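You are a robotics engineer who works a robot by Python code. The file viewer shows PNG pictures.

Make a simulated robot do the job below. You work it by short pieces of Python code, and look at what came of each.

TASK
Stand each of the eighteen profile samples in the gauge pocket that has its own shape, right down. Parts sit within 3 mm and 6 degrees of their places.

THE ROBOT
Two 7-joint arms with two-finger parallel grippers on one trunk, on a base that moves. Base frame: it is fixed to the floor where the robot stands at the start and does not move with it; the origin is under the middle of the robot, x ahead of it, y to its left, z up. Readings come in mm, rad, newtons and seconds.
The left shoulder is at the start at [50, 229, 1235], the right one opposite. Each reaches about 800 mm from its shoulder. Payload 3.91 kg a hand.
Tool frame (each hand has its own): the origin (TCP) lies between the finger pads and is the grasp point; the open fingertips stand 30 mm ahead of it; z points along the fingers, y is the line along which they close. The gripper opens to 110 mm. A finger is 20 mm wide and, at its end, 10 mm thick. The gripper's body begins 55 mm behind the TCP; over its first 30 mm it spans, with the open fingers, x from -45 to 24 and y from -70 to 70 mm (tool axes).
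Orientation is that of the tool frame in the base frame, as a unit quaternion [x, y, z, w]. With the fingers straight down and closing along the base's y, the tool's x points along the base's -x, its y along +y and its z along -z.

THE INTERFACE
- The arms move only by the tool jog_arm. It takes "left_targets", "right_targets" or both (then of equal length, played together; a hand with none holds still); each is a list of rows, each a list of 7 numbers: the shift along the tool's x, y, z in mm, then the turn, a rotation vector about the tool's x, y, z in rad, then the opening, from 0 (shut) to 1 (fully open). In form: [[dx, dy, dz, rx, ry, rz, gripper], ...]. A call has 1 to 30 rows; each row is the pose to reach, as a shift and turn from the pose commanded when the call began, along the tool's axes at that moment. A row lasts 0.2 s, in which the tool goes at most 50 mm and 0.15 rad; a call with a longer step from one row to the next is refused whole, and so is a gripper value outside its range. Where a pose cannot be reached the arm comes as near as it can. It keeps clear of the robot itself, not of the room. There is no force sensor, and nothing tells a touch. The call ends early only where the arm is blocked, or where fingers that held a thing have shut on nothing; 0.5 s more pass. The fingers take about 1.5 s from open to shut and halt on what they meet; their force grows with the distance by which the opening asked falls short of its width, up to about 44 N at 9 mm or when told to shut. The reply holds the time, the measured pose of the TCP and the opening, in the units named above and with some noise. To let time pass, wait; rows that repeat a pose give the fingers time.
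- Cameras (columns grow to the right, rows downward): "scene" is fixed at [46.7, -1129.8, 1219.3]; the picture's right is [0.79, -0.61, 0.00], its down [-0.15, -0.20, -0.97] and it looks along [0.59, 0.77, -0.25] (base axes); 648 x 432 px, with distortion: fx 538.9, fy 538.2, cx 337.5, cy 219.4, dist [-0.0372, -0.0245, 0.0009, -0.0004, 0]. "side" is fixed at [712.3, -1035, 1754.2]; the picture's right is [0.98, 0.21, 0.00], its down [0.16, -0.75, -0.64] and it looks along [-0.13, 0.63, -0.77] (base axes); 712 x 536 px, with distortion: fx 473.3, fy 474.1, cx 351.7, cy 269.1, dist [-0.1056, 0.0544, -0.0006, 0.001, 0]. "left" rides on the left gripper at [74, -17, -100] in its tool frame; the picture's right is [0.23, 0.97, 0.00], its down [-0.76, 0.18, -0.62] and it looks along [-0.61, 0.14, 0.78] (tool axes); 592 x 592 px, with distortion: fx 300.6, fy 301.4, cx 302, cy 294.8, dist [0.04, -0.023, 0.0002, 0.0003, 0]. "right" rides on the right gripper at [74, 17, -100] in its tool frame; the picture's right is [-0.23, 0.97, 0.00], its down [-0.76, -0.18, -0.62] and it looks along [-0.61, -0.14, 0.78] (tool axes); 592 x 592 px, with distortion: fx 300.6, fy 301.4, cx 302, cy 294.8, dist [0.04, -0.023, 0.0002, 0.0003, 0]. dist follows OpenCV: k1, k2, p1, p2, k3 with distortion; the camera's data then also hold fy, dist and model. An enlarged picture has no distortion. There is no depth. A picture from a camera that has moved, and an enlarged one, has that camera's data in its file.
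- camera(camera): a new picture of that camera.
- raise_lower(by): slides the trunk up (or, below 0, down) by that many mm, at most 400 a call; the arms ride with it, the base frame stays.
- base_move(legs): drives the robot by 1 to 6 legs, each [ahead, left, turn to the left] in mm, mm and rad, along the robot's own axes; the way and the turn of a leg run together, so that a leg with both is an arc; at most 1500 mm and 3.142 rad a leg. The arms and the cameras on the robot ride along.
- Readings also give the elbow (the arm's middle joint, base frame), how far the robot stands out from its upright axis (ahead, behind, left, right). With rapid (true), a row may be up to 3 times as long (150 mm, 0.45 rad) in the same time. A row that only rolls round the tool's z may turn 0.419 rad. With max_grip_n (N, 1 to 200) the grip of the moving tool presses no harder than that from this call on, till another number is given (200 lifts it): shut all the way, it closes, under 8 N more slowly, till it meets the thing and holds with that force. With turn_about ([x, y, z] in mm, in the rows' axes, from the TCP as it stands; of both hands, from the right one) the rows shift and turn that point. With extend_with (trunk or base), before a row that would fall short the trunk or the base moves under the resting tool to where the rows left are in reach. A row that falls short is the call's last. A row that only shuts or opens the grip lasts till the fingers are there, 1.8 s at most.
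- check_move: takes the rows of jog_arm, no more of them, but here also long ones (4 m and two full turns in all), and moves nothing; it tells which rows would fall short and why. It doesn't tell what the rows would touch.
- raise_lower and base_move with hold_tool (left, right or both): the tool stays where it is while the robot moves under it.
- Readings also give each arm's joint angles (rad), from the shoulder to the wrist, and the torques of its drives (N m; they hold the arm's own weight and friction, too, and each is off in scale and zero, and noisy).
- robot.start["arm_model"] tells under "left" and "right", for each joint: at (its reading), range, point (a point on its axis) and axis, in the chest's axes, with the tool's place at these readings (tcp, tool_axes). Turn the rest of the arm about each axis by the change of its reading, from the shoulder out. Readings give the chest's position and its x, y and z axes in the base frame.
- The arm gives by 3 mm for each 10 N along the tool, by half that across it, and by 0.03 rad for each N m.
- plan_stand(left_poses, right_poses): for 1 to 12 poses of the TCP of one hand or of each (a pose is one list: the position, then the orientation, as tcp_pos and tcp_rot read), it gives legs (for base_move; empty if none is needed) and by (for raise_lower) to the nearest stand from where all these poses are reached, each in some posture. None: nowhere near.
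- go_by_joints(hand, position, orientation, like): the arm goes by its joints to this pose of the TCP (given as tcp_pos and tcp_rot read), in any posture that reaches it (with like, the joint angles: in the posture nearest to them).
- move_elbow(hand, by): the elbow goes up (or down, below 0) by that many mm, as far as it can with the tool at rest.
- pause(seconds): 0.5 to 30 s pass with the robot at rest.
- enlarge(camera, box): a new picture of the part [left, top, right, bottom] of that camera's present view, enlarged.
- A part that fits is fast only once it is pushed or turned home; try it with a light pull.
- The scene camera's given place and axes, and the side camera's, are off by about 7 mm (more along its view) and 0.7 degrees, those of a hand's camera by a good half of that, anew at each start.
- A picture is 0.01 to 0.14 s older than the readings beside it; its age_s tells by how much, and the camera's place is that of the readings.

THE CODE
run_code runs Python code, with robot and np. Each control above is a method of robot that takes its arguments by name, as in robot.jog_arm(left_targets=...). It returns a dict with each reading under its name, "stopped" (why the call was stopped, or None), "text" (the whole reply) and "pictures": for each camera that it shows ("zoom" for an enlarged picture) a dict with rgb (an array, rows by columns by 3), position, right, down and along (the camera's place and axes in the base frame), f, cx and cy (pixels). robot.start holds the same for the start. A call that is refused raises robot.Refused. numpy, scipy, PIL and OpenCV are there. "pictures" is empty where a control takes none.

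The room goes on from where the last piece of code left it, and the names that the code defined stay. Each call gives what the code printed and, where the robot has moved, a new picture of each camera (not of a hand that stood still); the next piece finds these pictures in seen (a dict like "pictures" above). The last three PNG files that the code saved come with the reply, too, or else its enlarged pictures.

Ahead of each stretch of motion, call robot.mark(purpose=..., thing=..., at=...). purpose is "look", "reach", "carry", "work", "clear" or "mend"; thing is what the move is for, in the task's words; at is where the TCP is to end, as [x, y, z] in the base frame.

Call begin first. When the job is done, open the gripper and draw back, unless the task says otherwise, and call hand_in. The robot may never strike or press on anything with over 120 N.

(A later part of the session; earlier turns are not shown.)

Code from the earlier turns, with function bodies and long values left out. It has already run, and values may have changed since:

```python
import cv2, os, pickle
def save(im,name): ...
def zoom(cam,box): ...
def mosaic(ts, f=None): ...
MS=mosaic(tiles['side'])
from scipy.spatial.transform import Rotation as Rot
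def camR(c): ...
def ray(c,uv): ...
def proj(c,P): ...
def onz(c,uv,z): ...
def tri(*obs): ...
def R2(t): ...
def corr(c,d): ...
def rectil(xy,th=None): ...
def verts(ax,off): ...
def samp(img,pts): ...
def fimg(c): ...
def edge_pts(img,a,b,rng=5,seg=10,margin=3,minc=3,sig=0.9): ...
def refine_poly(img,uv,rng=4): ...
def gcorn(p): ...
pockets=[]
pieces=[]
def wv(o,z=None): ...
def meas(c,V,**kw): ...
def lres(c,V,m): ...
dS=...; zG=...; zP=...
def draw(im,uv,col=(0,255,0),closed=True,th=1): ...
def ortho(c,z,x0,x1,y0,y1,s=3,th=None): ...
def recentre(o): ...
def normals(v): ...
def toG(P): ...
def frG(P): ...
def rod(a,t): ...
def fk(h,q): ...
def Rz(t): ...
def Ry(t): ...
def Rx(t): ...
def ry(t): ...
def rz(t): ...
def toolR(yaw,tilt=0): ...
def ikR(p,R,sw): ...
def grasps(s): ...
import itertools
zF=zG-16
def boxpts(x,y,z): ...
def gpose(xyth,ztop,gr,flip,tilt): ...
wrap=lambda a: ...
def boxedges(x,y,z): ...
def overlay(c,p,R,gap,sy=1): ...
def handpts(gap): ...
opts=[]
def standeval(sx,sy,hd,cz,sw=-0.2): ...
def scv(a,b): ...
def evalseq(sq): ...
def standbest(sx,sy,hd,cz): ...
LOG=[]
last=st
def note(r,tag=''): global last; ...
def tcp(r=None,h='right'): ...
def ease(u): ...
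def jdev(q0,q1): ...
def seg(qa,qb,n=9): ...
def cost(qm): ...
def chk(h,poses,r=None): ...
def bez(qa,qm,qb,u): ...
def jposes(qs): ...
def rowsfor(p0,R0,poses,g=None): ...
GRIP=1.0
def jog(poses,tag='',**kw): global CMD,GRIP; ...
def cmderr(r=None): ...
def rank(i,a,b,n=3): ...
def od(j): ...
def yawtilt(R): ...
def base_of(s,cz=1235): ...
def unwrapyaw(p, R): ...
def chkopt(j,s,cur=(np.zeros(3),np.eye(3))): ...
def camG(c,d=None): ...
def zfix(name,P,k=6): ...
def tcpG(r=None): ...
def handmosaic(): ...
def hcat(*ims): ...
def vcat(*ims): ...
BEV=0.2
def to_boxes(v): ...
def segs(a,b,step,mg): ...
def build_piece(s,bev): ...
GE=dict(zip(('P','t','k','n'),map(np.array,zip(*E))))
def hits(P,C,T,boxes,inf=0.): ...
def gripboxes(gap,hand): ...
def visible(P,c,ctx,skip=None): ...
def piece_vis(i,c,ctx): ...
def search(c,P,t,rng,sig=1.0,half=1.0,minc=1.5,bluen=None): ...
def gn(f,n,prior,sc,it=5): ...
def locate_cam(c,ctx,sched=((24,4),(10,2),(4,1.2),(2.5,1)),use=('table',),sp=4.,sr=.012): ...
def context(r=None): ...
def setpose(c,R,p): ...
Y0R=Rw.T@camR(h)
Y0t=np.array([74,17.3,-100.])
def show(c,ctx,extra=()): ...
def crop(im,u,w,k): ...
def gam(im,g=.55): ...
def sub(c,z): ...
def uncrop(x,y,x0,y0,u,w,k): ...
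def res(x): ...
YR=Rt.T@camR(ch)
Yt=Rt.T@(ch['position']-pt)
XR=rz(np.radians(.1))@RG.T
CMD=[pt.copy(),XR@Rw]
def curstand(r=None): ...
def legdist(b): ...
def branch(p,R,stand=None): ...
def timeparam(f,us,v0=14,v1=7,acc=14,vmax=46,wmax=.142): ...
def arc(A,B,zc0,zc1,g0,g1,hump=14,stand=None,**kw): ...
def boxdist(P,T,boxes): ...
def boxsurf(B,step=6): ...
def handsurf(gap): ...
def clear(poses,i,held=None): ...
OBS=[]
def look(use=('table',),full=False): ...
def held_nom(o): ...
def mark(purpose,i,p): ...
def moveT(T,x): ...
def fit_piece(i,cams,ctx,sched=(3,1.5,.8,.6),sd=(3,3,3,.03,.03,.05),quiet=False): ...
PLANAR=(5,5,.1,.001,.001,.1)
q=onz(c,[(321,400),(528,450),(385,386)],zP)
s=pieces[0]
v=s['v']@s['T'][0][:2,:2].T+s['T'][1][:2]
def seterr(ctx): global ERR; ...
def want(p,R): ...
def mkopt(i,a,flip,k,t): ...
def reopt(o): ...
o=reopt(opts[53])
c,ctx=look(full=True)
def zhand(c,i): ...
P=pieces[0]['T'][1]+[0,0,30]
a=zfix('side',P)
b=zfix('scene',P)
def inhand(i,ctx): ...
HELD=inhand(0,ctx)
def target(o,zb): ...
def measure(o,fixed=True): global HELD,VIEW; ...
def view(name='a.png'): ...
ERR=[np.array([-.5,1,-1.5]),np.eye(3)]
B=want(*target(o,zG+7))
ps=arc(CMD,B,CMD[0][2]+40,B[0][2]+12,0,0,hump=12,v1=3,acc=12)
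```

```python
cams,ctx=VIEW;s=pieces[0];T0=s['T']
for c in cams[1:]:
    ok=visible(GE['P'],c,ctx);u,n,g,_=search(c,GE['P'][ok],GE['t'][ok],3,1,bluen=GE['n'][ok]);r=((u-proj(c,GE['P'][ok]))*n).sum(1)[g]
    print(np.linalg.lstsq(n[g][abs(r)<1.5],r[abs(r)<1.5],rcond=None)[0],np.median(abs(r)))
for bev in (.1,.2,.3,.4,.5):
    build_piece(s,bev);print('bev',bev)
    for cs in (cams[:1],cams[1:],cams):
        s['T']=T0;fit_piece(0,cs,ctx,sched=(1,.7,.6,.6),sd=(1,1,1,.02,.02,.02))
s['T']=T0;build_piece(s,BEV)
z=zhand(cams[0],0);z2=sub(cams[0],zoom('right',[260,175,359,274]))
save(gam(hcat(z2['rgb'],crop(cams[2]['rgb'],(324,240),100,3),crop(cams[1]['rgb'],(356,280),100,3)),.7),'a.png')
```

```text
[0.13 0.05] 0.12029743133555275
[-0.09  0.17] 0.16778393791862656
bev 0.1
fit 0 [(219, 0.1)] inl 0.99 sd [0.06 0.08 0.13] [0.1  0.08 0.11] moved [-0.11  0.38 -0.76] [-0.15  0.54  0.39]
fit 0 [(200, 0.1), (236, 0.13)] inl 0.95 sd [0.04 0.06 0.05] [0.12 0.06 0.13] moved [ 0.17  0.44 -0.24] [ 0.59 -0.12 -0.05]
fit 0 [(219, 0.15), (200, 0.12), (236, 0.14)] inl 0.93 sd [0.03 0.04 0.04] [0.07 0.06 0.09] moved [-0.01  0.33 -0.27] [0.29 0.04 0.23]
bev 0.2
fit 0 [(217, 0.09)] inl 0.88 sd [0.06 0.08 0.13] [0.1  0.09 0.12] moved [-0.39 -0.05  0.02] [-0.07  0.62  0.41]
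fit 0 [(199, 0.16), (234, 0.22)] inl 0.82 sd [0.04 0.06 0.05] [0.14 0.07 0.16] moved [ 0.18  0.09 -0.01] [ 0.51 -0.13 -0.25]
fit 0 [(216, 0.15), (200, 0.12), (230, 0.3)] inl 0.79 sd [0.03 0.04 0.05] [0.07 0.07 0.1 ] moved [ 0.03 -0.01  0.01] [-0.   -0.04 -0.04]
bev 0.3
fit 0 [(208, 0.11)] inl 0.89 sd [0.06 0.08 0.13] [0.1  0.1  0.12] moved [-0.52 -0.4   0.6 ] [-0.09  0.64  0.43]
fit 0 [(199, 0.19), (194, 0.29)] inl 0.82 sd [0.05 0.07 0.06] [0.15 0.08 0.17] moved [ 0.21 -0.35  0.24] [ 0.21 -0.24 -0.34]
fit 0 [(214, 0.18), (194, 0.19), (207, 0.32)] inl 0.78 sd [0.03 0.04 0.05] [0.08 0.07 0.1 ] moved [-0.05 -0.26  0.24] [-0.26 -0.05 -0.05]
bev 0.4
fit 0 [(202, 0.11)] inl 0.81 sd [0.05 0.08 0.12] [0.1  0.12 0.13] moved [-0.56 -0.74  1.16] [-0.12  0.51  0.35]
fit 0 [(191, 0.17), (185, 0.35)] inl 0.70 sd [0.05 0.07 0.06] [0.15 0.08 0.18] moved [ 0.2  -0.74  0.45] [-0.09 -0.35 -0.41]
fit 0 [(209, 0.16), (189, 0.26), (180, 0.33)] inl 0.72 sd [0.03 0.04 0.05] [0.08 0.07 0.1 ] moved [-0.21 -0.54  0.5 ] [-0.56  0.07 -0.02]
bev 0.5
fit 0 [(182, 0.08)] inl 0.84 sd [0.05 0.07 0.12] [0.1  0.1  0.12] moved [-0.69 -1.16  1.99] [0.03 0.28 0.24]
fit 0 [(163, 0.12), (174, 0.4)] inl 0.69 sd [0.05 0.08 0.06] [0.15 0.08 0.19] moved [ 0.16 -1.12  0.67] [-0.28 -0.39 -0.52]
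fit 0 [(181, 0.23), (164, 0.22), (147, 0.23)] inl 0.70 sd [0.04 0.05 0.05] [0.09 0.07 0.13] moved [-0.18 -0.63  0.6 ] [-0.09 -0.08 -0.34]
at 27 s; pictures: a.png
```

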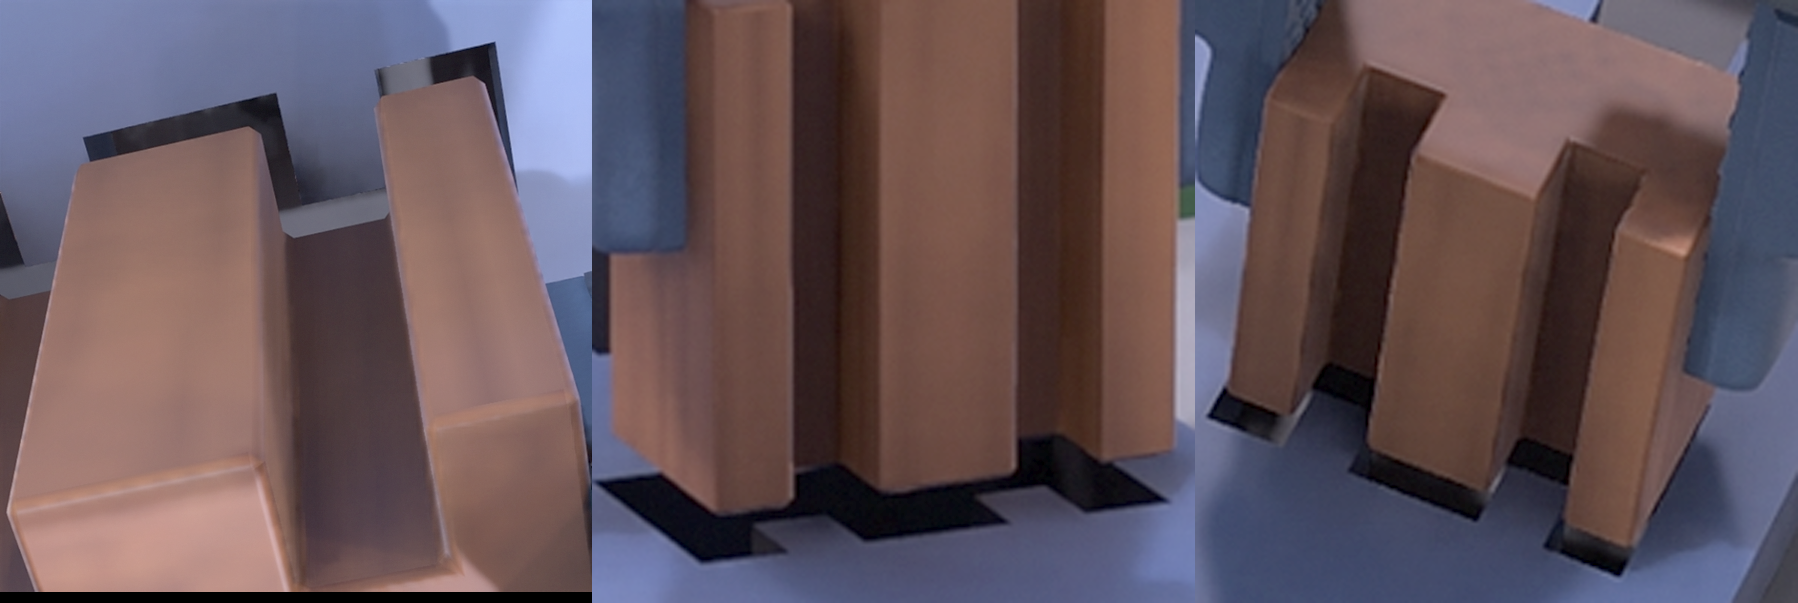

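```python
GROW,CHF,DH=0.1,0.6,0.1
def edgeP(s,c1,c2):
    E=s['E'];n1,n2=E['n1'],E['n2'];P=E['P0']+GROW*n1+np.where((E['kind']==2)[:,None],GROW*n2,np.where((E['kind']==0)[:,None],DH*n2,0))
    sil=np.minimum(c1,c2)<0;m=abs(c2)[:,None]*n1+abs(c1)[:,None]*n2;m=np.where(sil[:,None],m,n1+n2);m/=np.linalg.norm(m,axis=1)[:,None]+1e-9
    return P-CHF*(n1+n2)+CHF*m
def fit_piece(i,cams,ctx,sched=(3,1.5,.8,.6),sd=(3,3,3,.03,.03,.05),quiet=False):
    s=pieces[i];T0=s['T'];E=s['E']
    for rng in sched:
        T=s['T'];M=[]
        for c in cams:
            ok,c1,c2=piece_vis(i,c,ctx);PE=edgeP(s,c1,c2)
            if s['state']!='held': ok&=E['kind']!=1
            if ok.sum()==0: continue
            k=c['f']/((T[1]+[0,0,30]-c['position'])@c['along'])
            u,n,g,gm=search(c,PE[ok]@T[0].T+T[1],E['t'][ok]@T[0].T,max(2.,rng*k),max(1.,rng*k/4))
            sil=(np.minimum(c1,c2)<-.03)[ok][g];w=np.where(sil,1,.35)*np.minimum(1,gm[g]/8)*(1 if c.get('hand') else .8)
            M.append((c,PE[ok][g],u[g],n[g],w/k,k,sil))
        d0=np.r_[T[1]+T[0]@[0,0,30]-T0[1]-T0[0]@[0,0,30],Rot.from_matrix(T[0]@T0[0].T).as_rotvec()]
        def f(x):
            R,t=moveT(T,x);return np.concatenate([((proj(c,P@R.T+t)-u)*n).sum(1)*w for c,P,u,n,w,k,_ in M])
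        x,r,C=gn(f,6,lambda x:(x+d0)/np.array(sd),max(.2,rng/3));s['T']=moveT(T,x)
    R,t=s['T'];info=[(len(P),round(float(np.median(abs(((proj(c,P@R.T+t)-u)*n).sum(1))[sl])/k),2)) for c,P,u,n,w,k,sl in M if sl.sum()]
    s['fit']=dict(info=info,sd=np.sqrt(np.diag(C)),inl=float(np.mean(abs(r)<.2)),cost=np.mean(np.minimum(abs(r),.3)))
    if not quiet: print('fit',i,info,'inl %.2f'%s['fit']['inl'],'sd',s['fit']['sd'][:3],np.degrees(s['fit']['sd'][3:]),'moved',t-T0[1],np.degrees(Rot.from_matrix(R@T0[0].T).as_rotvec()))
    return s['T']
out=[]
for GROW in (0,.1,.2,.3):
    for CHF in (.4,.7,1.):
        for DH in (-.2,0,.2,.4):
            s['T']=T0;fit_piece(0,cams,ctx,sched=(1,.7,.6),sd=(1,1,1,.02,.02,.02),quiet=True);out.append((s['fit']['cost']*100,GROW,CHF,DH,*(s['T'][1]-T0[1]),*np.degrees(Rot.from_matrix(s['T'][0]@T0[0].T).as_rotvec())))
out.sort();print(np.array(out[:8]));_,GROW,CHF,DH=out[0][:4]
for cs in (cams[:1],cams[1:],cams):
    s['T']=T0;fit_piece(0,cs,ctx,sched=(1,.7,.6,.6),sd=(1,1,1,.02,.02,.02))
```

```text
[[ 7.08  0.3   1.    0.4   0.12  0.67 -0.69  0.42 -0.04  0.33]
 [ 7.28  0.2   0.7   0.4   0.14  0.65 -0.66  0.52 -0.08  0.27]
 [ 7.31  0.2   0.7   0.2   0.12  0.6  -0.55  0.43 -0.05  0.28]
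 [ 7.31  0.3   1.    0.2   0.11  0.6  -0.61  0.26  0.    0.27]
 [ 7.45  0.2   1.    0.4   0.1   0.48 -0.6   0.34  0.01  0.22]
 [ 7.57  0.1   0.4   0.2   0.15  0.59 -0.52  0.54 -0.09  0.21]
 [ 7.78  0.2   0.7   0.    0.1   0.52 -0.48  0.22  0.02  0.23]
 [ 7.83  0.3   1.    0.    0.11  0.52 -0.56  0.07  0.06  0.18]]
fit 0 [(219, 0.05)] inl 0.93 sd [0.05 0.07 0.12] [0.1  0.09 0.12] moved [ 0.04  0.73 -1.37] [-0.04  0.34  0.23]
fit 0 [(201, 0.06), (236, 0.06)] inl 0.98 sd [0.04 0.05 0.04] [0.12 0.06 0.12] moved [ 0.23  0.74 -0.67] [ 0.55 -0.09  0.07]
fit 0 [(219, 0.1), (200, 0.05), (235, 0.08)] inl 0.95 sd [0.03 0.04 0.04] [0.08 0.05 0.09] moved [ 0.12  0.67 -0.69] [ 0.42 -0.04  0.33]
at 27 s; pictures: none, as the robot has not moved
```

```python
GROW,CHF,DH=.25,.9,.33
for s in pieces: build_piece(s,0.)
d,wc=measure(o)
def line(B,n,g=None):
    p0,R0=CMD;v=Rot.from_matrix(R0.T@B[1]).as_rotvec()
    return [(p0+(B[0]-p0)*u,R0@Rot.from_rotvec(v*u).as_matrix(),GRIP if g is None else g) for u in np.linspace(0,1,n+1)[1:]]
B=want(*target(o,zG+2));print('step',B[0]-CMD[0]);q_=np.array(last['right_joint angles']);p_=tcpG()[0]
jog(line(B,2),'align');print('dq mrad',1000*(np.array(last['right_joint angles'])-q_),'read moved',tcpG()[0]-p_);d,wc=measure(o)
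```

```text
look n=649 med 0.22 inl 1.00 sd [0.08 0.1  0.06] | seen-read [-0.25  0.37 -2.13] [-0.01 -0.02  0.15] | seen-cmd [ 0.2   0.04 -1.95] [-0.18 -0.13  0.07]
fit 0 [(219, 0.09), (200, 0.05), (235, 0.08)] inl 0.96 sd [0.03 0.04 0.04] [0.08 0.05 0.09] moved [ 0.09  0.62 -0.69] [0.42 0.01 0.21]
in-hand change [-0.62 -0.08  0.69] [-0.02 -0.42 -0.2 ]
OFFSET [ 1.23 -0.33  5.71] [ 0.38 -0.57 -0.27] worst corner 1.31
step [-0.64  0.72 -3.71]
dq mrad [ -2.  -7.  -3. -11.   0.   2.  -9.] read moved [-1.48  0.12 -3.4 ]
look n=602 med 0.23 inl 1.00 sd [0.09 0.11 0.06] | seen-read [ 0.34  1.05 -2.08] [0.03 0.01 0.07] | seen-cmd [-0.05  0.12 -1.58] [-0.15 -0.23  0.29]
fit 0 [(219, 0.07), (196, 0.07), (233, 0.08)] inl 0.95 sd [0.03 0.04 0.04] [0.08 0.05 0.09] moved [ 0.05  0.11 -0.07] [-0.03 -0.    0.23]
in-hand change [-0.11 -0.05  0.07] [ 0.    0.03 -0.24]
OFFSET [-0.1   0.22  2.3 ] [-0.   -0.1   0.45] worst corner 0.45
at 28 s; pictures: scene, right, side, 159_zoom.png, 160_zoom.png, 161_zoom.png
```

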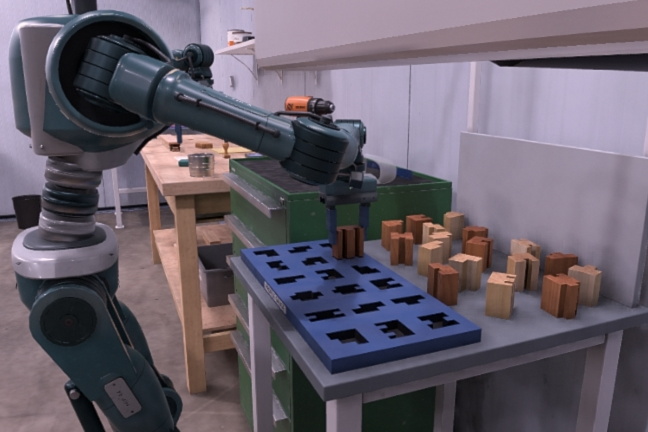

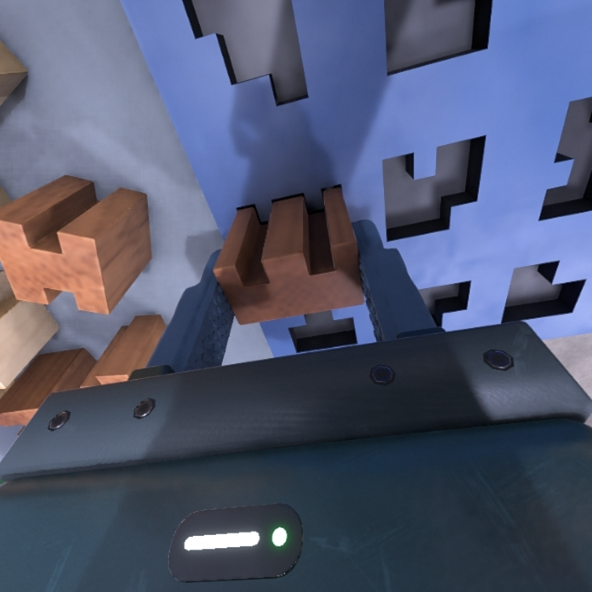

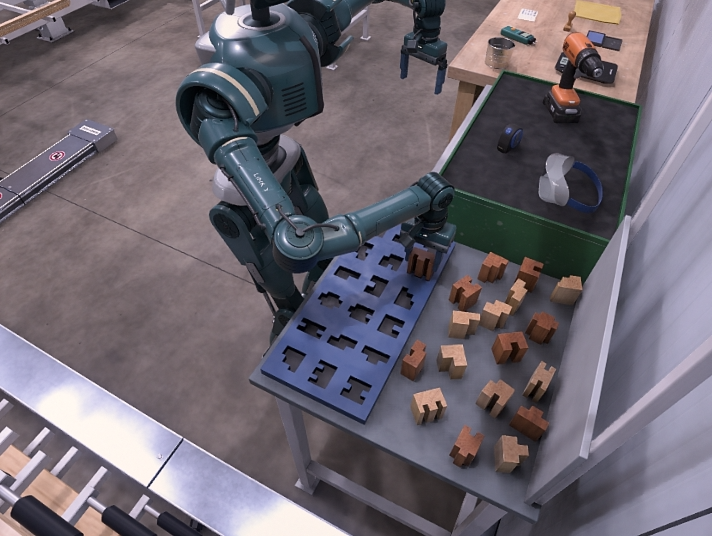

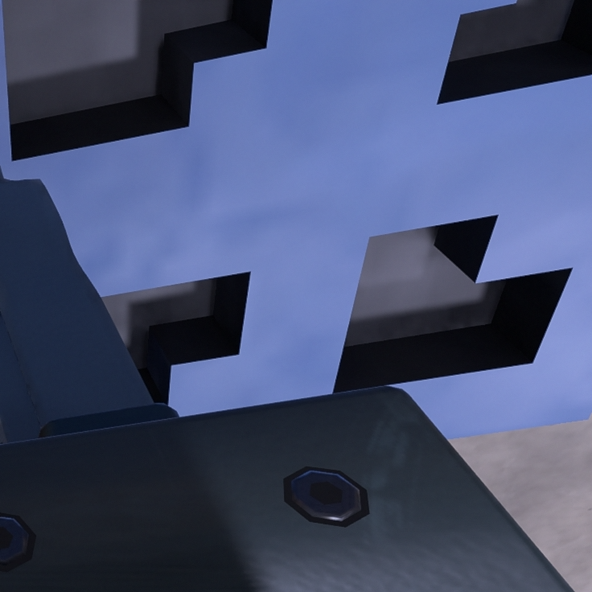

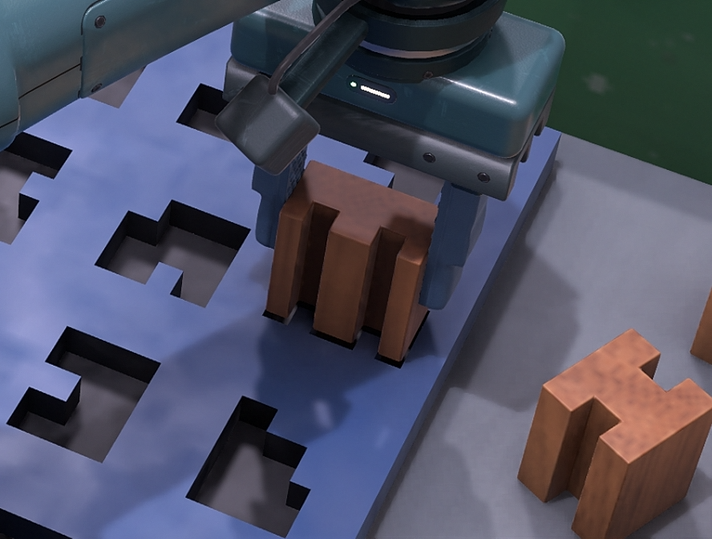

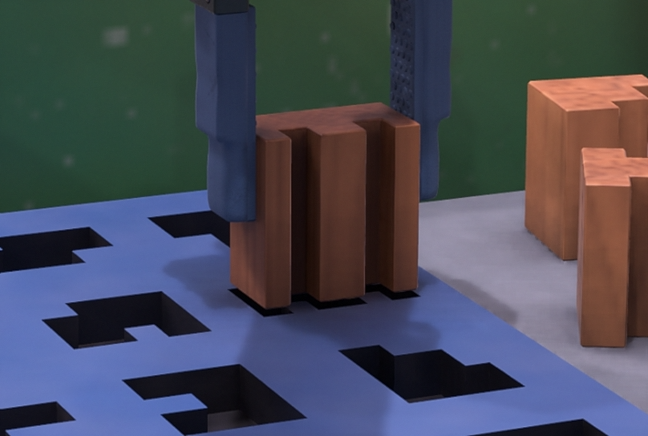

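```python
MSG=camG(MS,dS);ok=(GE['k']<18)&(GE['n'][:,1]>.5)
P=GE['P'][ok]-[0,0,16];u,n,g,gm=search(MSG,P,GE['t'][ok],5,1);r=((u-proj(MSG,P))*n).sum(1);dz=((proj(MSG,P+[0,0,1])-proj(MSG,P))*n).sum(1)
print('depth',16-np.median((r/dz)[g]))
def insert(o,extra=0.6):
    z0=pieces[o['i']]['T'][1][2]-zG
    zs=[z for z in (3,1.2,0,-2,-6,-11,-14.5) if z<z0-.5]+[-16-extra]
    return jog([(*want(*target(o,zG+z)),0.) for z in zs],'insert')
insert(o);print(last['right_joint torques']);d,wc=measure(o);view()
```

```text
depth 15.98661053438527
[10.44, 1.16, 6.23, 0.96, 0.1, -0.09, -0.1]
look n=469 med 0.28 inl 0.98 sd [0.09 0.1  0.06] | seen-read [ 0.98 -0.1  -2.48] [ 0.08 -0.13  0.1 ] | seen-cmd [-0.19 -0.24 -0.99] [ 0.04 -0.29  0.11]
fit 0 [(159, 0.06), (120, 0.05), (153, 0.05)] inl 0.97 sd [0.04 0.06 0.05] [0.15 0.08 0.12] moved [-0.17  0.05  0.13] [0.28 0.07 0.02]
in-hand change [-0.05  0.17 -0.13] [-0.07 -0.28 -0.02]
OFFSET [ -0.25  -0.11 -15.88] [ 0.48  0.01 -0.17] worst corner 0.29
at 30 s; pictures: scene, right, side, a.png
```

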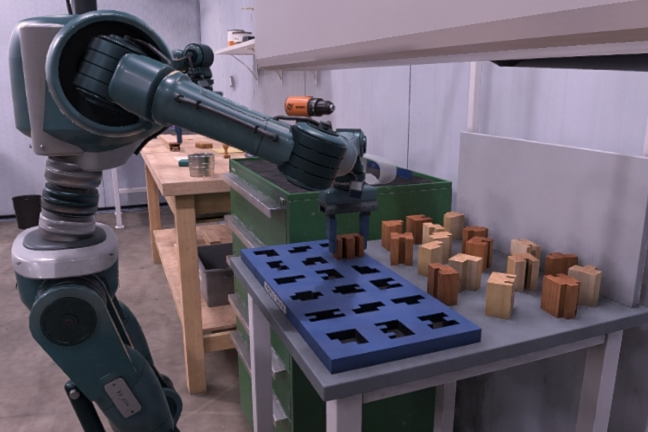

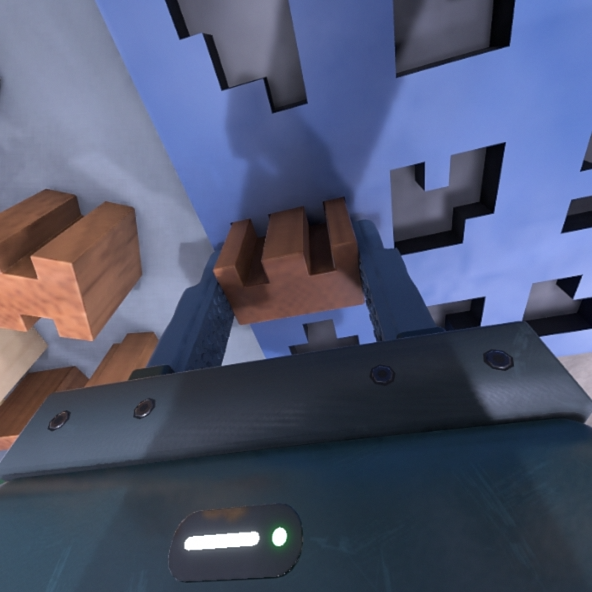

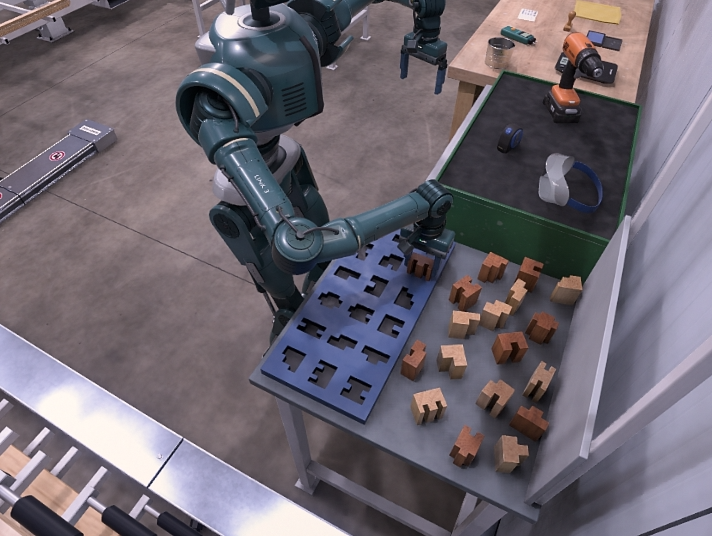

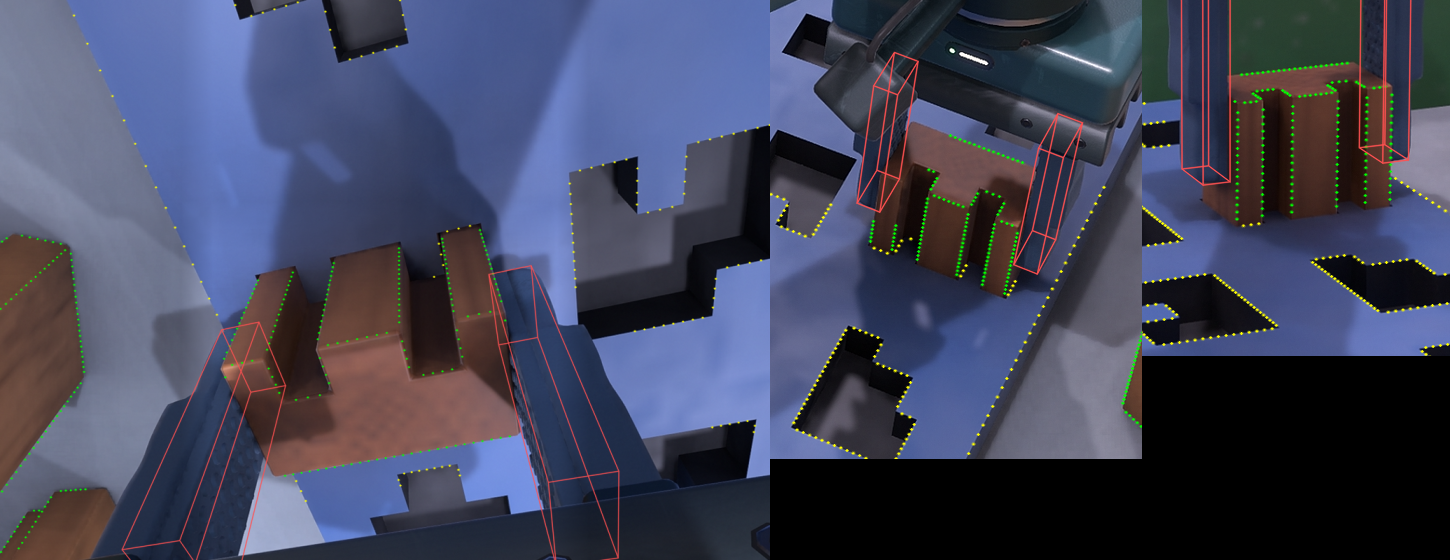

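```python
class Halt(Exception): pass
ERRT=[np.array([-.5,1,-1.8]),np.eye(3)];ERRP=[np.array([0,0,-1.6]),np.eye(3)]
def release(o,margin=12):
    s=pieces[o['i']];mark('clear',o['i'],CMD[0]+[0,0,45]);jog([(*CMD,(o['w']+margin)/110)],'release')
    s['state']='done';R,t=s['T'];m=t+R@[0,0,8];s['T']=(rz(np.arctan2(R[1,0],R[0,0])),np.r_[m[:2],zF])
def okmove(ps):
    k=max(1,int(np.ceil(len(ps)/29)));q=ps[::-1][::k][::-1]
    t=robot.check_move(right_targets=rowsfor(*CMD,q))['text']
    if t!='every row is in reach': raise Halt(t)
def act(ps): return [(p+ERR[0],R,g) for p,R,g in ps]
def reach(o,margin=16,minclear=4.):
    global ERR
    i=o['i'];go=(o['w']+margin)/110;ERR=ERRT
    B=want(o['P'][0]+[0,0,44],o['R'][0]);ps=arc(CMD,B,958-ERR[0][2],958-ERR[0][2],GRIP,go,hump=16,v1=4)
    cl=clear(act(ps[2:])+[(o['P'][0]+[0,0,z],o['R'][0],go) for z in (15,0)],i);print('REACH',i,len(ps),cl)
    if min([v for k,v in cl.items() if k!='gauge']+[99])<minclear: raise Halt('clearance')
    okmove(ps+[(*want(o['P'][0],o['R'][0]),go)]);mark('reach',i,o['P'][0]);jog(ps,'pre')
def grasp(o):
    global HELD,ERRT,VIEW
    i=o['i'];s=pieces[i];c,ctx=look(use=('table','done'));P=s['T'][1]+[0,0,40];cams=[c,zfix('side',P),zfix('scene',P)];T0=s['T'];VIEW=(cams,ctx)
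    fit_piece(i,cams,ctx,sched=(2,1,.7),sd=PLANAR)
    if s['fit']['inl']<.75 or np.linalg.norm(s['T'][1]-T0[1])>1.2 or s['fit']['info'][0][1]>.4: raise Halt('sample not where expected')
    seterr(ctx);o.update(reopt(o));B=want(o['P'][0],o['R'][0]);dz=CMD[0][2]-B[0][2]
    ps=[(B[0]+[0,0,dz*u],B[1],GRIP) for u in (.8,.45,.15,0)]+[(*B,0.)]
    jog(ps,'grasp');gap=last['right_finger_gap'];print('gap',gap,'w',round(o['w'],1))
    if abs(gap-o['w'])>2.5: raise Halt('grip width')
    c,ctx=look(full=True,use=('table','done')) if s.update(state='held') is None else 0
    cams=[c,zfix('side',P),zfix('scene',P)];VIEW=(cams,ctx)
    R,p=ctx['tool'];H=inhand(i,ctx);Hn=held_nom(o);s['T']=(s['T'][0],s['T'][1]+R[:,1]*(Hn[1][1]+.3-H[1][1]))
    fit_piece(i,cams,ctx,sched=(2,1,.7,.6),sd=(1,1,.3,.01,.01,.02));HELD=inhand(i,ctx);seterr(ctx);ERRT=ERR
def carry(o,hover=4.5,lift=None,zc1=None,minclear=4.):
    global ERR
    i=o['i'];ERR=ERRP;B=want(*target(o,zG+hover))
    for lf,dn in sorted(itertools.product((30,45,60,74) if lift is None else (lift,),(10,25,38,48) if zc1 is None else (zc1,)),key=sum):
        ps=arc(CMD,B,CMD[0][2]+lf,B[0][2]+dn,0,0,hump=16,v1=3,acc=13)
        fine=arc(CMD,B,CMD[0][2]+lf,B[0][2]+dn,0,0,hump=16,vmax=12,wmax=.05);cl=clear(act(fine),i,HELD)
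        base=clear(act([fine[0],fine[-1]]),i,HELD)
        if all(v>=min(14,base.get(k,99)-1) for k,v in cl.items()): break
    print('CARRY',i,len(ps),lf,dn,cl,'at bottom',clear([(*target(o,zF),0)],i,(HELD[0],HELD[1],o['w']+12)))
    if min([v for k,v in cl.items() if k!='gauge']+[99])<minclear: raise Halt('clearance')
    okmove(ps+[(*want(*target(o,zF)),0.)]);mark('carry',i,target(o,zF)[0]);jog(ps,'carry');print(last['right_joint angles'])
def settle(o,d,wc):
    global ERRP
    for k in range(4):
        if wc<.42: break
        if d[2]<.4: raise Halt('touching')
        jog(line(want(*target(o,zG+max(1.5,min(d[2]-.5,2.5)))),2),'align');d,wc=measure(o)
    if wc>=.42: raise Halt('not aligned')
    ERRP=ERR;insert(o);d,wc=measure(o)
    if d[2]>-14.8 or pieces[o['i']]['fit']['inl']<.75: raise Halt('not down')
    print('DOWN',o['i'],last['t'])
def view(name='a.png'):
    cams,ctx=VIEW;im=show(cams[0],ctx);k=im.shape[1]/1692;im=im[int(250*k):int(1050*k),int(300*k):int(1400*k)]
    save(hcat(cv2.resize(im,None,fx=.6/k,fy=.6/k,interpolation=cv2.INTER_AREA),*[show(c,ctx)[40:-40,190:-190] for c in cams[1:]]),name)
release(o);o=reopt(opts[258])
try:
    reach(o);grasp(o);carry(o,hover=5.5);d,wc=measure(o)
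finally: view()
```

```text
REACH 6 16 {'gauge': 4.8, 6: 8.0, 7: 5.4, 5: 7.7}
look n=901 med 0.17 inl 0.99 sd [0.35 0.25 0.15] | seen-read [ 2.8  -0.17 -1.67] [ 0.03 -0.    0.04] | seen-cmd [ 3.24 -0.18 -1.39] [-0.23  0.07  0.11]
fit 6 [(78, 0.06), (82, 0.09), (107, 0.07)] inl 0.94 sd [0.04 0.05 0.05] [0.05 0.05 0.12] moved [-0.05  0.01  0.04] [-0.01 -0.03 -0.13]
gap 39.7 w 40.0
look n=555 med 0.40 inl 0.97 sd [0.21 0.18 0.1 ] | seen-read [ 1.63  0.61 -1.49] [-0.08  0.13  0.02] | seen-cmd [ 1.97  1.14 -2.5 ] [-0.12 -0.03  0.06]
fit 6 [(64, 0.08), (83, 0.06), (42, 0.19)] inl 0.90 sd [0.05 0.06 0.08] [0.12 0.12 0.12] moved [-0.13  0.12  0.02] [-0.22  0.16 -0.14]
CARRY 6 13 74 38 {'gauge': 16.2, 5: 16.3, 7: 9.7} at bottom {'gauge': 9.4}
[1.213, 0.452, -1.663, 2.049, -2.412, 1.555, 1.703]
look n=280 med 0.23 inl 1.00 sd [0.2  0.18 0.07] | seen-read [-0.52  0.76 -1.31] [0.06 0.09 0.03] | seen-cmd [-0.99 -0.26 -2.21] [-0.   -0.06  0.18]
fit 6 [(64, 0.09), (135, 0.07), (132, 0.09)] inl 0.92 sd [0.03 0.05 0.04] [0.1  0.07 0.09] moved [-0.09  0.13 -0.36] [ 0.04 -0.08 -0.09]
in-hand change [-0.24 -0.13  0.28] [0.   0.08 0.1 ]
OFFSET [-1.03 -0.12  4.53] [ 0.04 -0.14  0.09] worst corner 1.06
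at 39 s; pictures: scene, right, side, a.png
```

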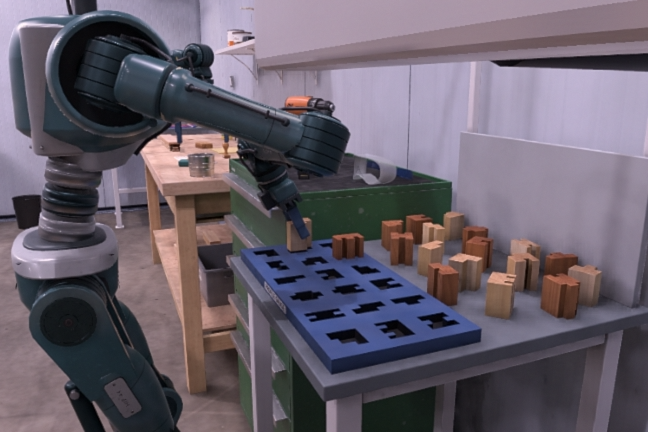

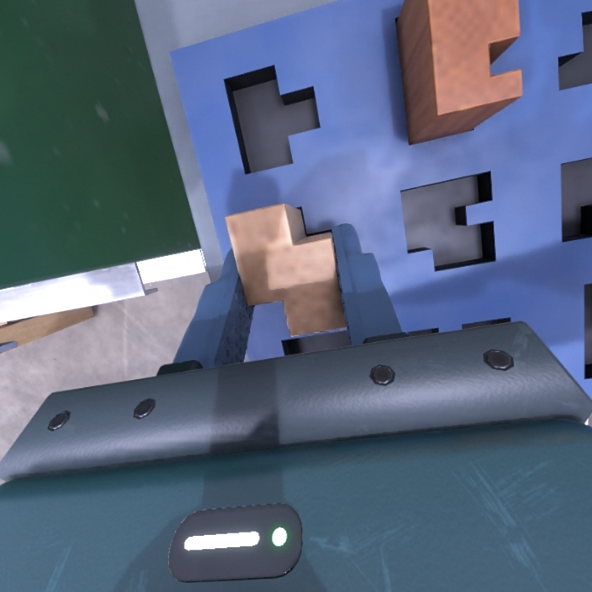

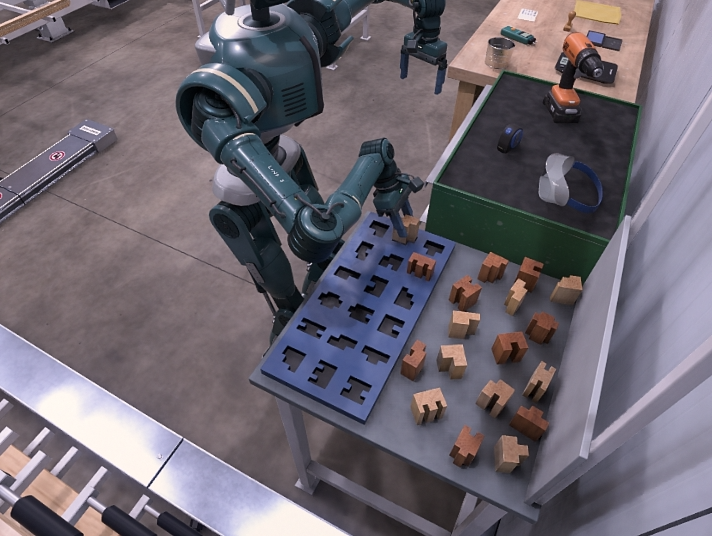

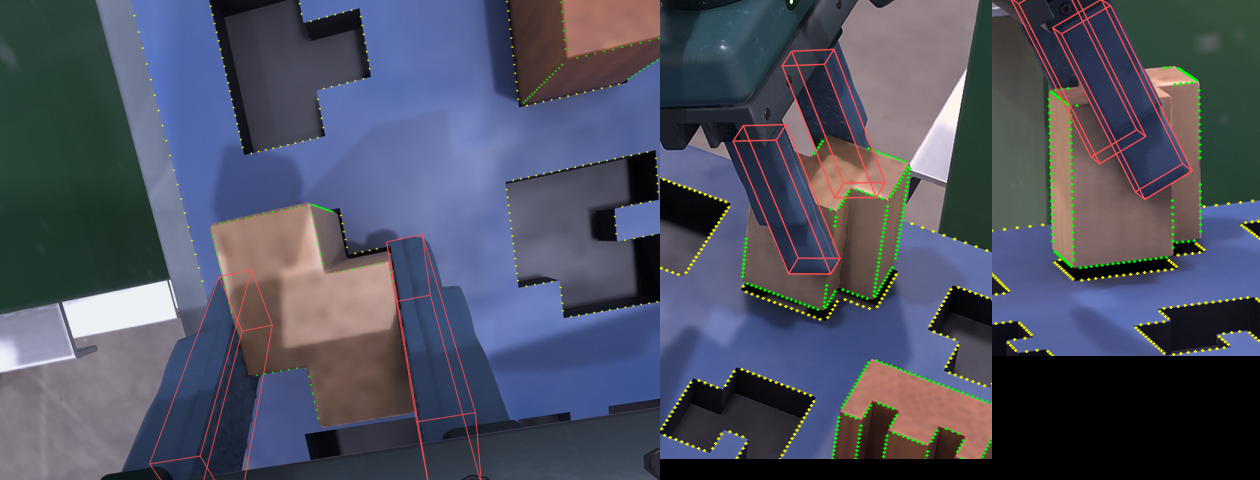

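```python
_gb=gripboxes
def gripboxes(gap,hand):
    B=_gb(gap,hand)
    if hand: B[0]=[[-24,-58,-108],[23.5,58,-57.5]]
    return B
def verify(i):
    s=pieces[i];P=s['T'][1]+[0,0,45];ctx=context();cams=[zfix('side',P),zfix('scene',P)]
    fit_piece(i,cams,ctx,sched=(1.5,.8,.6),sd=(.5,.5,1,.002,.002,.02),quiet=True);R,t=s['T']
    print('SEATED',i,t-np.r_[pockets[s['pk']]['G'],zF],'yaw %.2f'%((np.degrees(np.arctan2(R[1,0],R[0,0]))+45)%90-45),s['fit']['info'],'inl %.2f'%s['fit']['inl'])
def nextone(on,**kw):
    global o,d,wc
    prev=o['i'];release(o,kw.get('rel',12));o=on;reach(o,kw.get('margin',16));verify(prev);grasp(o);carry(o);d,wc=measure(o)
try:
    settle(o,d,wc);verify(0);nextone(reopt(opts[405]))
finally: view()
```

```text
look n=308 med 0.21 inl 0.99 sd [0.17 0.15 0.06] | seen-read [ 0.21  0.63 -1.36] [ 0.09  0.02 -0.  ] | seen-cmd [-0.65  0.38 -1.95] [ 0.04 -0.28  0.34]
fit 6 [(73, 0.06), (137, 0.06), (133, 0.05)] inl 0.93 sd [0.02 0.05 0.04] [0.1  0.06 0.09] moved [-0.03  0.02  0.13] [0.07 0.12 0.12]
in-hand change [ 0.03 -0.02 -0.13] [ 0.11 -0.12 -0.07]
OFFSET [0.53 0.73 2.92] [ 0.12 -0.09  0.28] worst corner 0.86
look n=312 med 0.21 inl 0.99 sd [0.17 0.15 0.06] | seen-read [ 0.18  0.55 -1.37] [0.05 0.15 0.17] | seen-cmd [-0.14  0.9  -1.67] [0.33 0.13 0.14]
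fit 6 [(72, 0.05), (135, 0.07), (133, 0.05)] inl 0.96 sd [0.02 0.05 0.04] [0.1  0.06 0.09] moved [ 0.09  0.11 -0.03] [ 0.09 -0.06 -0.08]
in-hand change [ 0.06 -0.11  0.07] [0.05 0.06 0.11]
OFFSET [0.19 0.9  2.63] [ 0.38  0.35 -0.28] worst corner 1.03
look n=311 med 0.20 inl 0.99 sd [0.17 0.15 0.06] | seen-read [-0.46  0.82 -2.92] [ 0.11 -0.01  0.17] | seen-cmd [-0.93  1.22 -1.38] [ 0.09  0.23 -0.17]
fit 6 [(71, 0.06), (134, 0.09), (134, 0.09)] inl 0.94 sd [0.02 0.05 0.04] [0.1  0.06 0.09] moved [-0.    0.12 -0.  ] [ 0.09 -0.01 -0.09]
in-hand change [-0.   -0.12 -0.  ] [0.04 0.01 0.12]
OFFSET [-0.89  0.16  2.4 ] [-0.15  0.09 -0.4 ] worst corner 1.03
look n=293 med 0.21 inl 1.00 sd [0.19 0.15 0.06] | seen-read [-0.67  1.05 -2.19] [0.11 0.01 0.1 ] | seen-cmd [-0.42  0.36 -1.24] [-0.08  0.35 -0.05]
fit 6 [(73, 0.06), (137, 0.06), (131, 0.06)] inl 0.95 sd [0.02 0.05 0.04] [0.1  0.06 0.09] moved [-0.07 -0.24 -0.03] [-0.23  0.07  0.1 ]
in-hand change [-0.08  0.24 -0.01] [-0.16 -0.07 -0.19]
OFFSET [ 0.31 -1.26  2.  ] [-0.4   0.19  0.23] worst corner 1.36
Traceback (most recent call last):
  File "code45", line 15, in <module>
    settle(o,d,wc);verify(0);nextone(reopt(opts[405]))
    ~~~~~~^^^^^^^^
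  File "code44", line 49, in settle
    if wc>=.42: raise Halt('not aligned')
                ^^^^^^^^^^^^^^^^^^^^^^^^^
Halt: not aligned
at 42 s; pictures: scene, side, a.png
```

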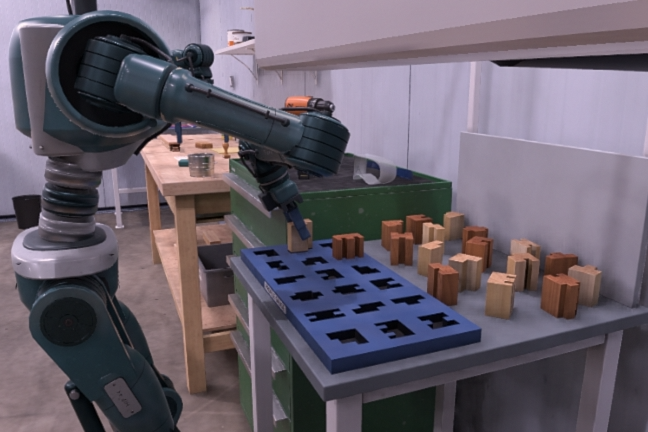

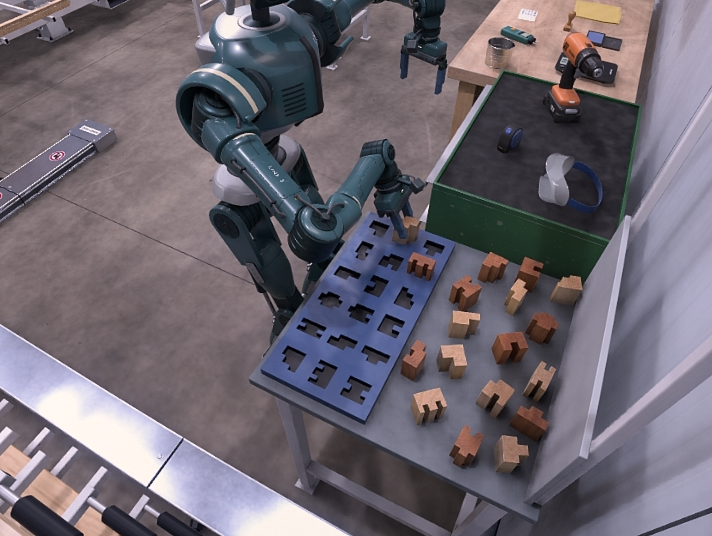

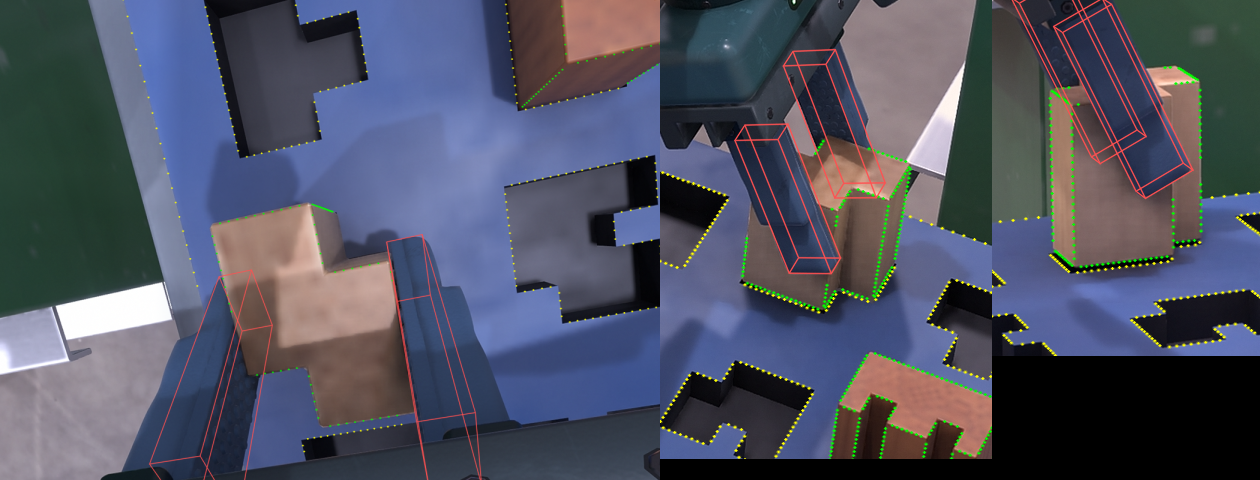

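```python
def jac(q):
    p,R,P,A=fk('right',q);Rb=rz(np.radians(curstand()[0][2]))
    return np.vstack([Rb@np.cross(A,p-P).T,Rb@A.T])
def dpose(a,b): return np.r_[b[0]-a[0],Rot.from_matrix(b[1]@a[1].T).as_rotvec()]
def seenpose(ob): R=ob['cam'][1]@YR.T;return ob['cam'][0]-R@Yt,R
def study(obs):
    for a,b in zip(obs[:-1],obs[1:]):
        J=jac(np.array(a['q']));Ji=np.linalg.pinv(J);dc=dpose(a['cmd'],b['cmd']);dsn=dpose(seenpose(a),seenpose(b));dg=dpose(*[(XR@(x['given'][0]-x['given'][1]@Y0R.T@Y0t),XR@x['given'][1]) for x in (a,b)])
        k=np.array([1,1,1,1e3,1e3,1e3])
        print('t',b['t'],'cmd',dc*k,'seen',dsn*k,'given',dg*k);print('   dq cmd',Ji@dc*1e3,'\n   dq seen',Ji@dsn*1e3,'\n   dq read',(np.array(b['q'])-a['q'])*1e3,[l[1]['right_joint torques'] for l in LOG if l[1]['t']==b['t']])
    print('null',np.linalg.svd(J)[2][-1])
study(OBS[-5:]);print(jac(np.array(OBS[-1]['q']))[:3]/1000);study(OBS[3:6])
print([(l[0],l[1]['t'],l[1]['chest position'],l[1]['chest axes'][2]) for l in LOG[-6:]])
```

```text
t 39.8 cmd [ 1.17  0.17 -2.02 -0.66  2.42 -1.53] seen [ 1.51  0.81 -1.75  0.11 -1.32  1.29] given [ 1.4  -0.69 -1.42  0.29 -0.93  1.83]
   dq cmd [-2.37 -1.47 -1.17 -8.27 -0.15 -4.7  -2.56] 
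   dq seen [-1.8  -2.55 -2.21 -8.09 -3.96 -5.85 -3.2 ] 
   dq read [-2. -2. -2. -7. -4. -7. -3.] [[8.89, 0.72, 6.65, 1.44, -0.41, -0.11, -0.11]]
t 40.3 cmd [-0.44 -0.58 -0.49 -2.04  1.6  -4.85] seen [ 0.07 -0.05 -0.21  3.02  8.7  -8.34] given [ 0.95 -0.57  0.09  4.67  8.56 -9.32]
   dq cmd [-1.08 -0.63 -0.21 -0.4   0.95  3.81  3.83] 
   dq seen [-1.58  0.19  5.21 -4.07  9.59 -0.27  2.45] 
   dq read [-1.  0.  7. -5. 11.  0.  2.] [[8.97, 0.83, 6.98, 1.44, -0.27, -0.08, -0.03]]
t 40.8 cmd [-0.54 -0.55 -0.54 -6.65 -6.01  4.86] seen [ -1.33  -0.23  -0.25 -10.85  -4.35  -0.6 ] given [ -2.47   0.01  -0.69 -13.49  -2.    -0.42]
   dq cmd [ 0.71 -1.31 -5.87  2.69 -7.4   4.04 -0.55] 
   dq seen [ 1.   -6.31 -5.27  1.51 -4.13 12.93  4.89] 
   dq read [ 0. -7. -5.  2. -5. 14.  5.] [[9.74, 0.27, 6.74, 1.31, -0.24, 0.03, -0.09]]
t 41.6 cmd [ 0.8  -0.36 -0.51  2.6  -1.49  7.05] seen [ 1.31 -1.22 -0.38 -0.32  0.76  9.2 ] given [ 1.96 -0.87  0.08  1.72 -2.    9.73]
   dq cmd [ 0.01  4.59 -1.48  0.6  -3.22 -8.82 -7.07] 
   dq seen [  1.71   6.53  -1.15  -0.36   0.94  -9.43 -12.55] 
   dq read [  1.   7.  -2.   0.   0.  -9. -12.] [[9.55, 0.78, 6.94, 1.25, -0.27, -0.09, -0.1]]
null [ 0.56 -0.05 -0.57 -0.    0.3  -0.35  0.39]
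[[ 0.3   0.19  0.18 -0.3  -0.17  0.02 -0.  ]
 [ 0.02 -0.43  0.16  0.14 -0.02 -0.19 -0.  ]
 [ 0.35 -0.06  0.3   0.11 -0.08  0.01 -0.  ]]
t 27.9 cmd [-0.64  0.72 -3.71 -6.53  9.92  4.81] seen [-0.89  0.8  -3.35 -6.    8.26  8.57] given [-1.57 -0.3  -3.   -4.8   8.05  7.34]
   dq cmd [ -2.46  -8.31  -5.5  -12.39   1.05   2.61  -6.96] 
   dq seen [-2.19 -7.11 -5.59 -9.34  0.43  2.02 -8.93] 
   dq read [ -2.  -7.  -3. -11.   0.   2.  -9.] [[10.58, 1.57, 7.26, 1.53, 0.26, -0.14, -0.01]]
t 29.5 cmd [  0.21  -0.22 -18.9   -0.     1.7   -7.91] seen [  0.07  -0.58 -18.3    3.35   0.64 -11.16] given [  1.1    0.54 -18.33   2.93   2.33  -8.4 ]
   dq cmd [-27.8   -6.86 -15.21 -24.87 -23.98 -35.07  -3.99] 
   dq seen [-28.52  -3.6  -13.01 -21.37 -22.97 -36.74  -1.18] 
   dq read [-28.  -5. -12. -24. -23. -35.  -3.] [[10.44, 1.16, 6.23, 0.96, 0.1, -0.09, -0.1]]
null [ 0.47  0.1  -0.66 -0.    0.4  -0.39  0.15]
[('grasp', 36.2, [288.7, -61.4, 1235.1], [0.0, 0.0, 1.0]), ('carry', 39.1, [288.6, -61.5, 1234.5], [0.0001, -0.0001, 1.0]), ('align', 39.8, [288.5, -61.4, 1234.5], [0.0, 0.0, 1.0]), ('align', 40.3, [288.6, -61.4, 1234.5], [0.0001, 0.0, 1.0]), ('align', 40.8, [288.6, -61.3, 1234.5], [0.0, 0.0001, 1.0]), ('align', 41.6, [288.6, -61.4, 1234.5], [0.0, 0.0, 1.0])]
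at 42 s; pictures: none, as the robot has not moved
```

```python
for a,b in zip(OBS[:-1],OBS[1:]):
    R=a['cmd'][1];dc=dpose(a['cmd'],b['cmd']);dsn=dpose(seenpose(a),seenpose(b))
    if np.linalg.norm(dc[:3])<60 and b['t']>a['t']: print(b['t'],'row',R.T@dc[:3],R.T@dc[3:]*1e3,'seen',R.T@dsn[:3],R.T@dsn[3:]*1e3)
for ob in OBS:
    e=dpose(ob['cmd'],seenpose(ob));q=np.array(ob['q']);print(ob['t'],e*[1,1,1,1e3,1e3,1e3],'jerr',np.linalg.pinv(jac(q))@e*1e3)
print(last['text'])
```

```text
23.1 row [  2.67 -28.52  44.02] [0.25 5.49 4.34] seen [  2.26 -25.82  45.59] [ 4.93 15.1  10.06]
27.9 row [-0.71  0.68  3.71] [-9.86  6.6  -4.83] seen [-0.78  0.93  3.34] [-8.22  6.02 -8.6 ]
29.5 row [ 0.15 -0.24 18.9 ] [-1.73 -0.    7.91] seen [ 0.51 -0.1  18.3 ] [-0.7  -3.37 11.16]
36.2 row [-22.25  -1.04  38.63] [1.91 1.1  5.53] seen [-23.91  -2.31  39.08] [3.41 2.87 7.21]
39.8 row [ 0.19 -0.15  2.32] [-1.25 -2.42  1.12] seen [ 0.62 -0.8   2.23] [ 0.65  1.31 -1.13]
40.3 row [-0.61  0.58  0.25] [-3.91 -1.57  3.54] seen [-0.03  0.05  0.21] [-0.83 -8.65  8.88]
40.8 row [-0.71  0.56  0.26] [-3.94  6.02 -7.22] seen [-1.31  0.24 -0.34] [-10.06   4.4   -4.04]
41.6 row [0.51 0.36 0.81] [ 5.37  1.51 -5.26] seen [1.02 1.22 0.9 ] [ 3.65 -0.74 -8.45]
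20.6 [-0.69  2.42 -0.98 -1.44  5.3   4.17] jerr [ -0.71  -9.58  -0.83 -11.08   2.14   2.32  -5.52]
23.1 [-0.49 -0.31 -2.54  5.21 -3.09 -1.53] jerr [-5.38  5.59 -0.22  7.84 -2.65 -8.92  4.12]
27.1 [ 0.25  0.12 -2.04 -3.55 -1.63  1.57] jerr [-1.68 -2.47 -3.62 -3.07 -5.32 -2.27 -1.03]
27.1 [ 0.2   0.04 -1.95 -3.17 -2.31  1.28] jerr [-1.81 -1.78 -3.42 -2.02 -5.64 -2.68 -0.44]
27.9 [-0.05  0.12 -1.58 -2.59 -3.96  5.09] jerr [-1.54 -0.58 -3.51  1.02 -6.23 -3.31 -2.45]
29.5 [-0.19 -0.24 -0.99  0.72 -5.01  1.84] jerr [-2.25  2.59 -1.35  4.33 -5.26 -5.03  0.47]
33.7 [ 3.24 -0.18 -1.39 -4.01  1.27  2.  ] jerr [ -0.04 -13.6    0.03 -28.26   3.84  -4.68 -17.07]
36.2 [ 1.97  1.14 -2.5  -2.02 -0.58  1.11] jerr [ -2.47 -12.59  -0.63 -21.76   0.64  -6.9   -8.64]
39.1 [-0.99 -0.26 -2.21 -0.08 -1.06  3.12] jerr [-3.77  1.08 -4.96  1.18 -7.39 -3.64  0.62]
39.8 [-0.65  0.38 -1.95  0.7  -4.81  5.94] jerr [ -3.21   0.01  -5.97   1.33 -11.17  -4.82   0.01]
40.3 [-0.14  0.9  -1.67  5.77  2.27  2.43] jerr [-3.73  0.83 -0.54 -2.33 -2.51 -8.87 -1.43]
40.8 [-0.93  1.22 -1.38  1.56  3.93 -3.05] jerr [-3.46 -4.18  0.09 -3.57  0.83  0.01  3.97]
41.6 [-0.42  0.36 -1.24 -1.39  6.19 -0.89] jerr [-1.73 -2.29  0.41 -4.54  5.03 -0.55 -1.53]
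t: 41.6
left_tcp_pos: [651.3, 211.9, 1101.0]
left_tcp_rot: [-0.487, 0.874, -0.002, 0.0]
left_finger_gap: 109.9
left_joint angles: [1.899, 1.538, -1.679, 2.323, -1.412, 1.721, -1.126]
left_joint torques: [5.23, -2.31, 4.18, -0.38, -0.07, 0.01, 0.03]
left_elbow: [472.7, 452.2, 1244.5]
right_tcp_pos: [673.3, -193.2, 931.0]
right_tcp_rot: [0.968, -0.126, 0.215, 0.03]
right_finger_gap: 39.7
right_joint angles: [1.211, 0.45, -1.665, 2.039, -2.41, 1.553, 1.695]
right_joint torques: [9.55, 0.78, 6.94, 1.25, -0.27, -0.09, -0.1]
right_elbow: [530.0, -465.2, 1131.4]
right joints allow a turn about the tool's z of: [1.745, -5.411]
trunk travel left (down, up): [-456.0, 47.0]
robot x, y, heading: [287.9, -59.5, -0.202]
stands out: [445.0, 295.0, 601.0, 403.0]
chest position: [288.6, -61.4, 1234.5]
chest axes: [[0.9795, -0.2015, 0.0], [0.2015, 0.9795, 0.0], [0.0, 0.0, 1.0]]
at 42 s; pictures: none, as the robot has not moved
```

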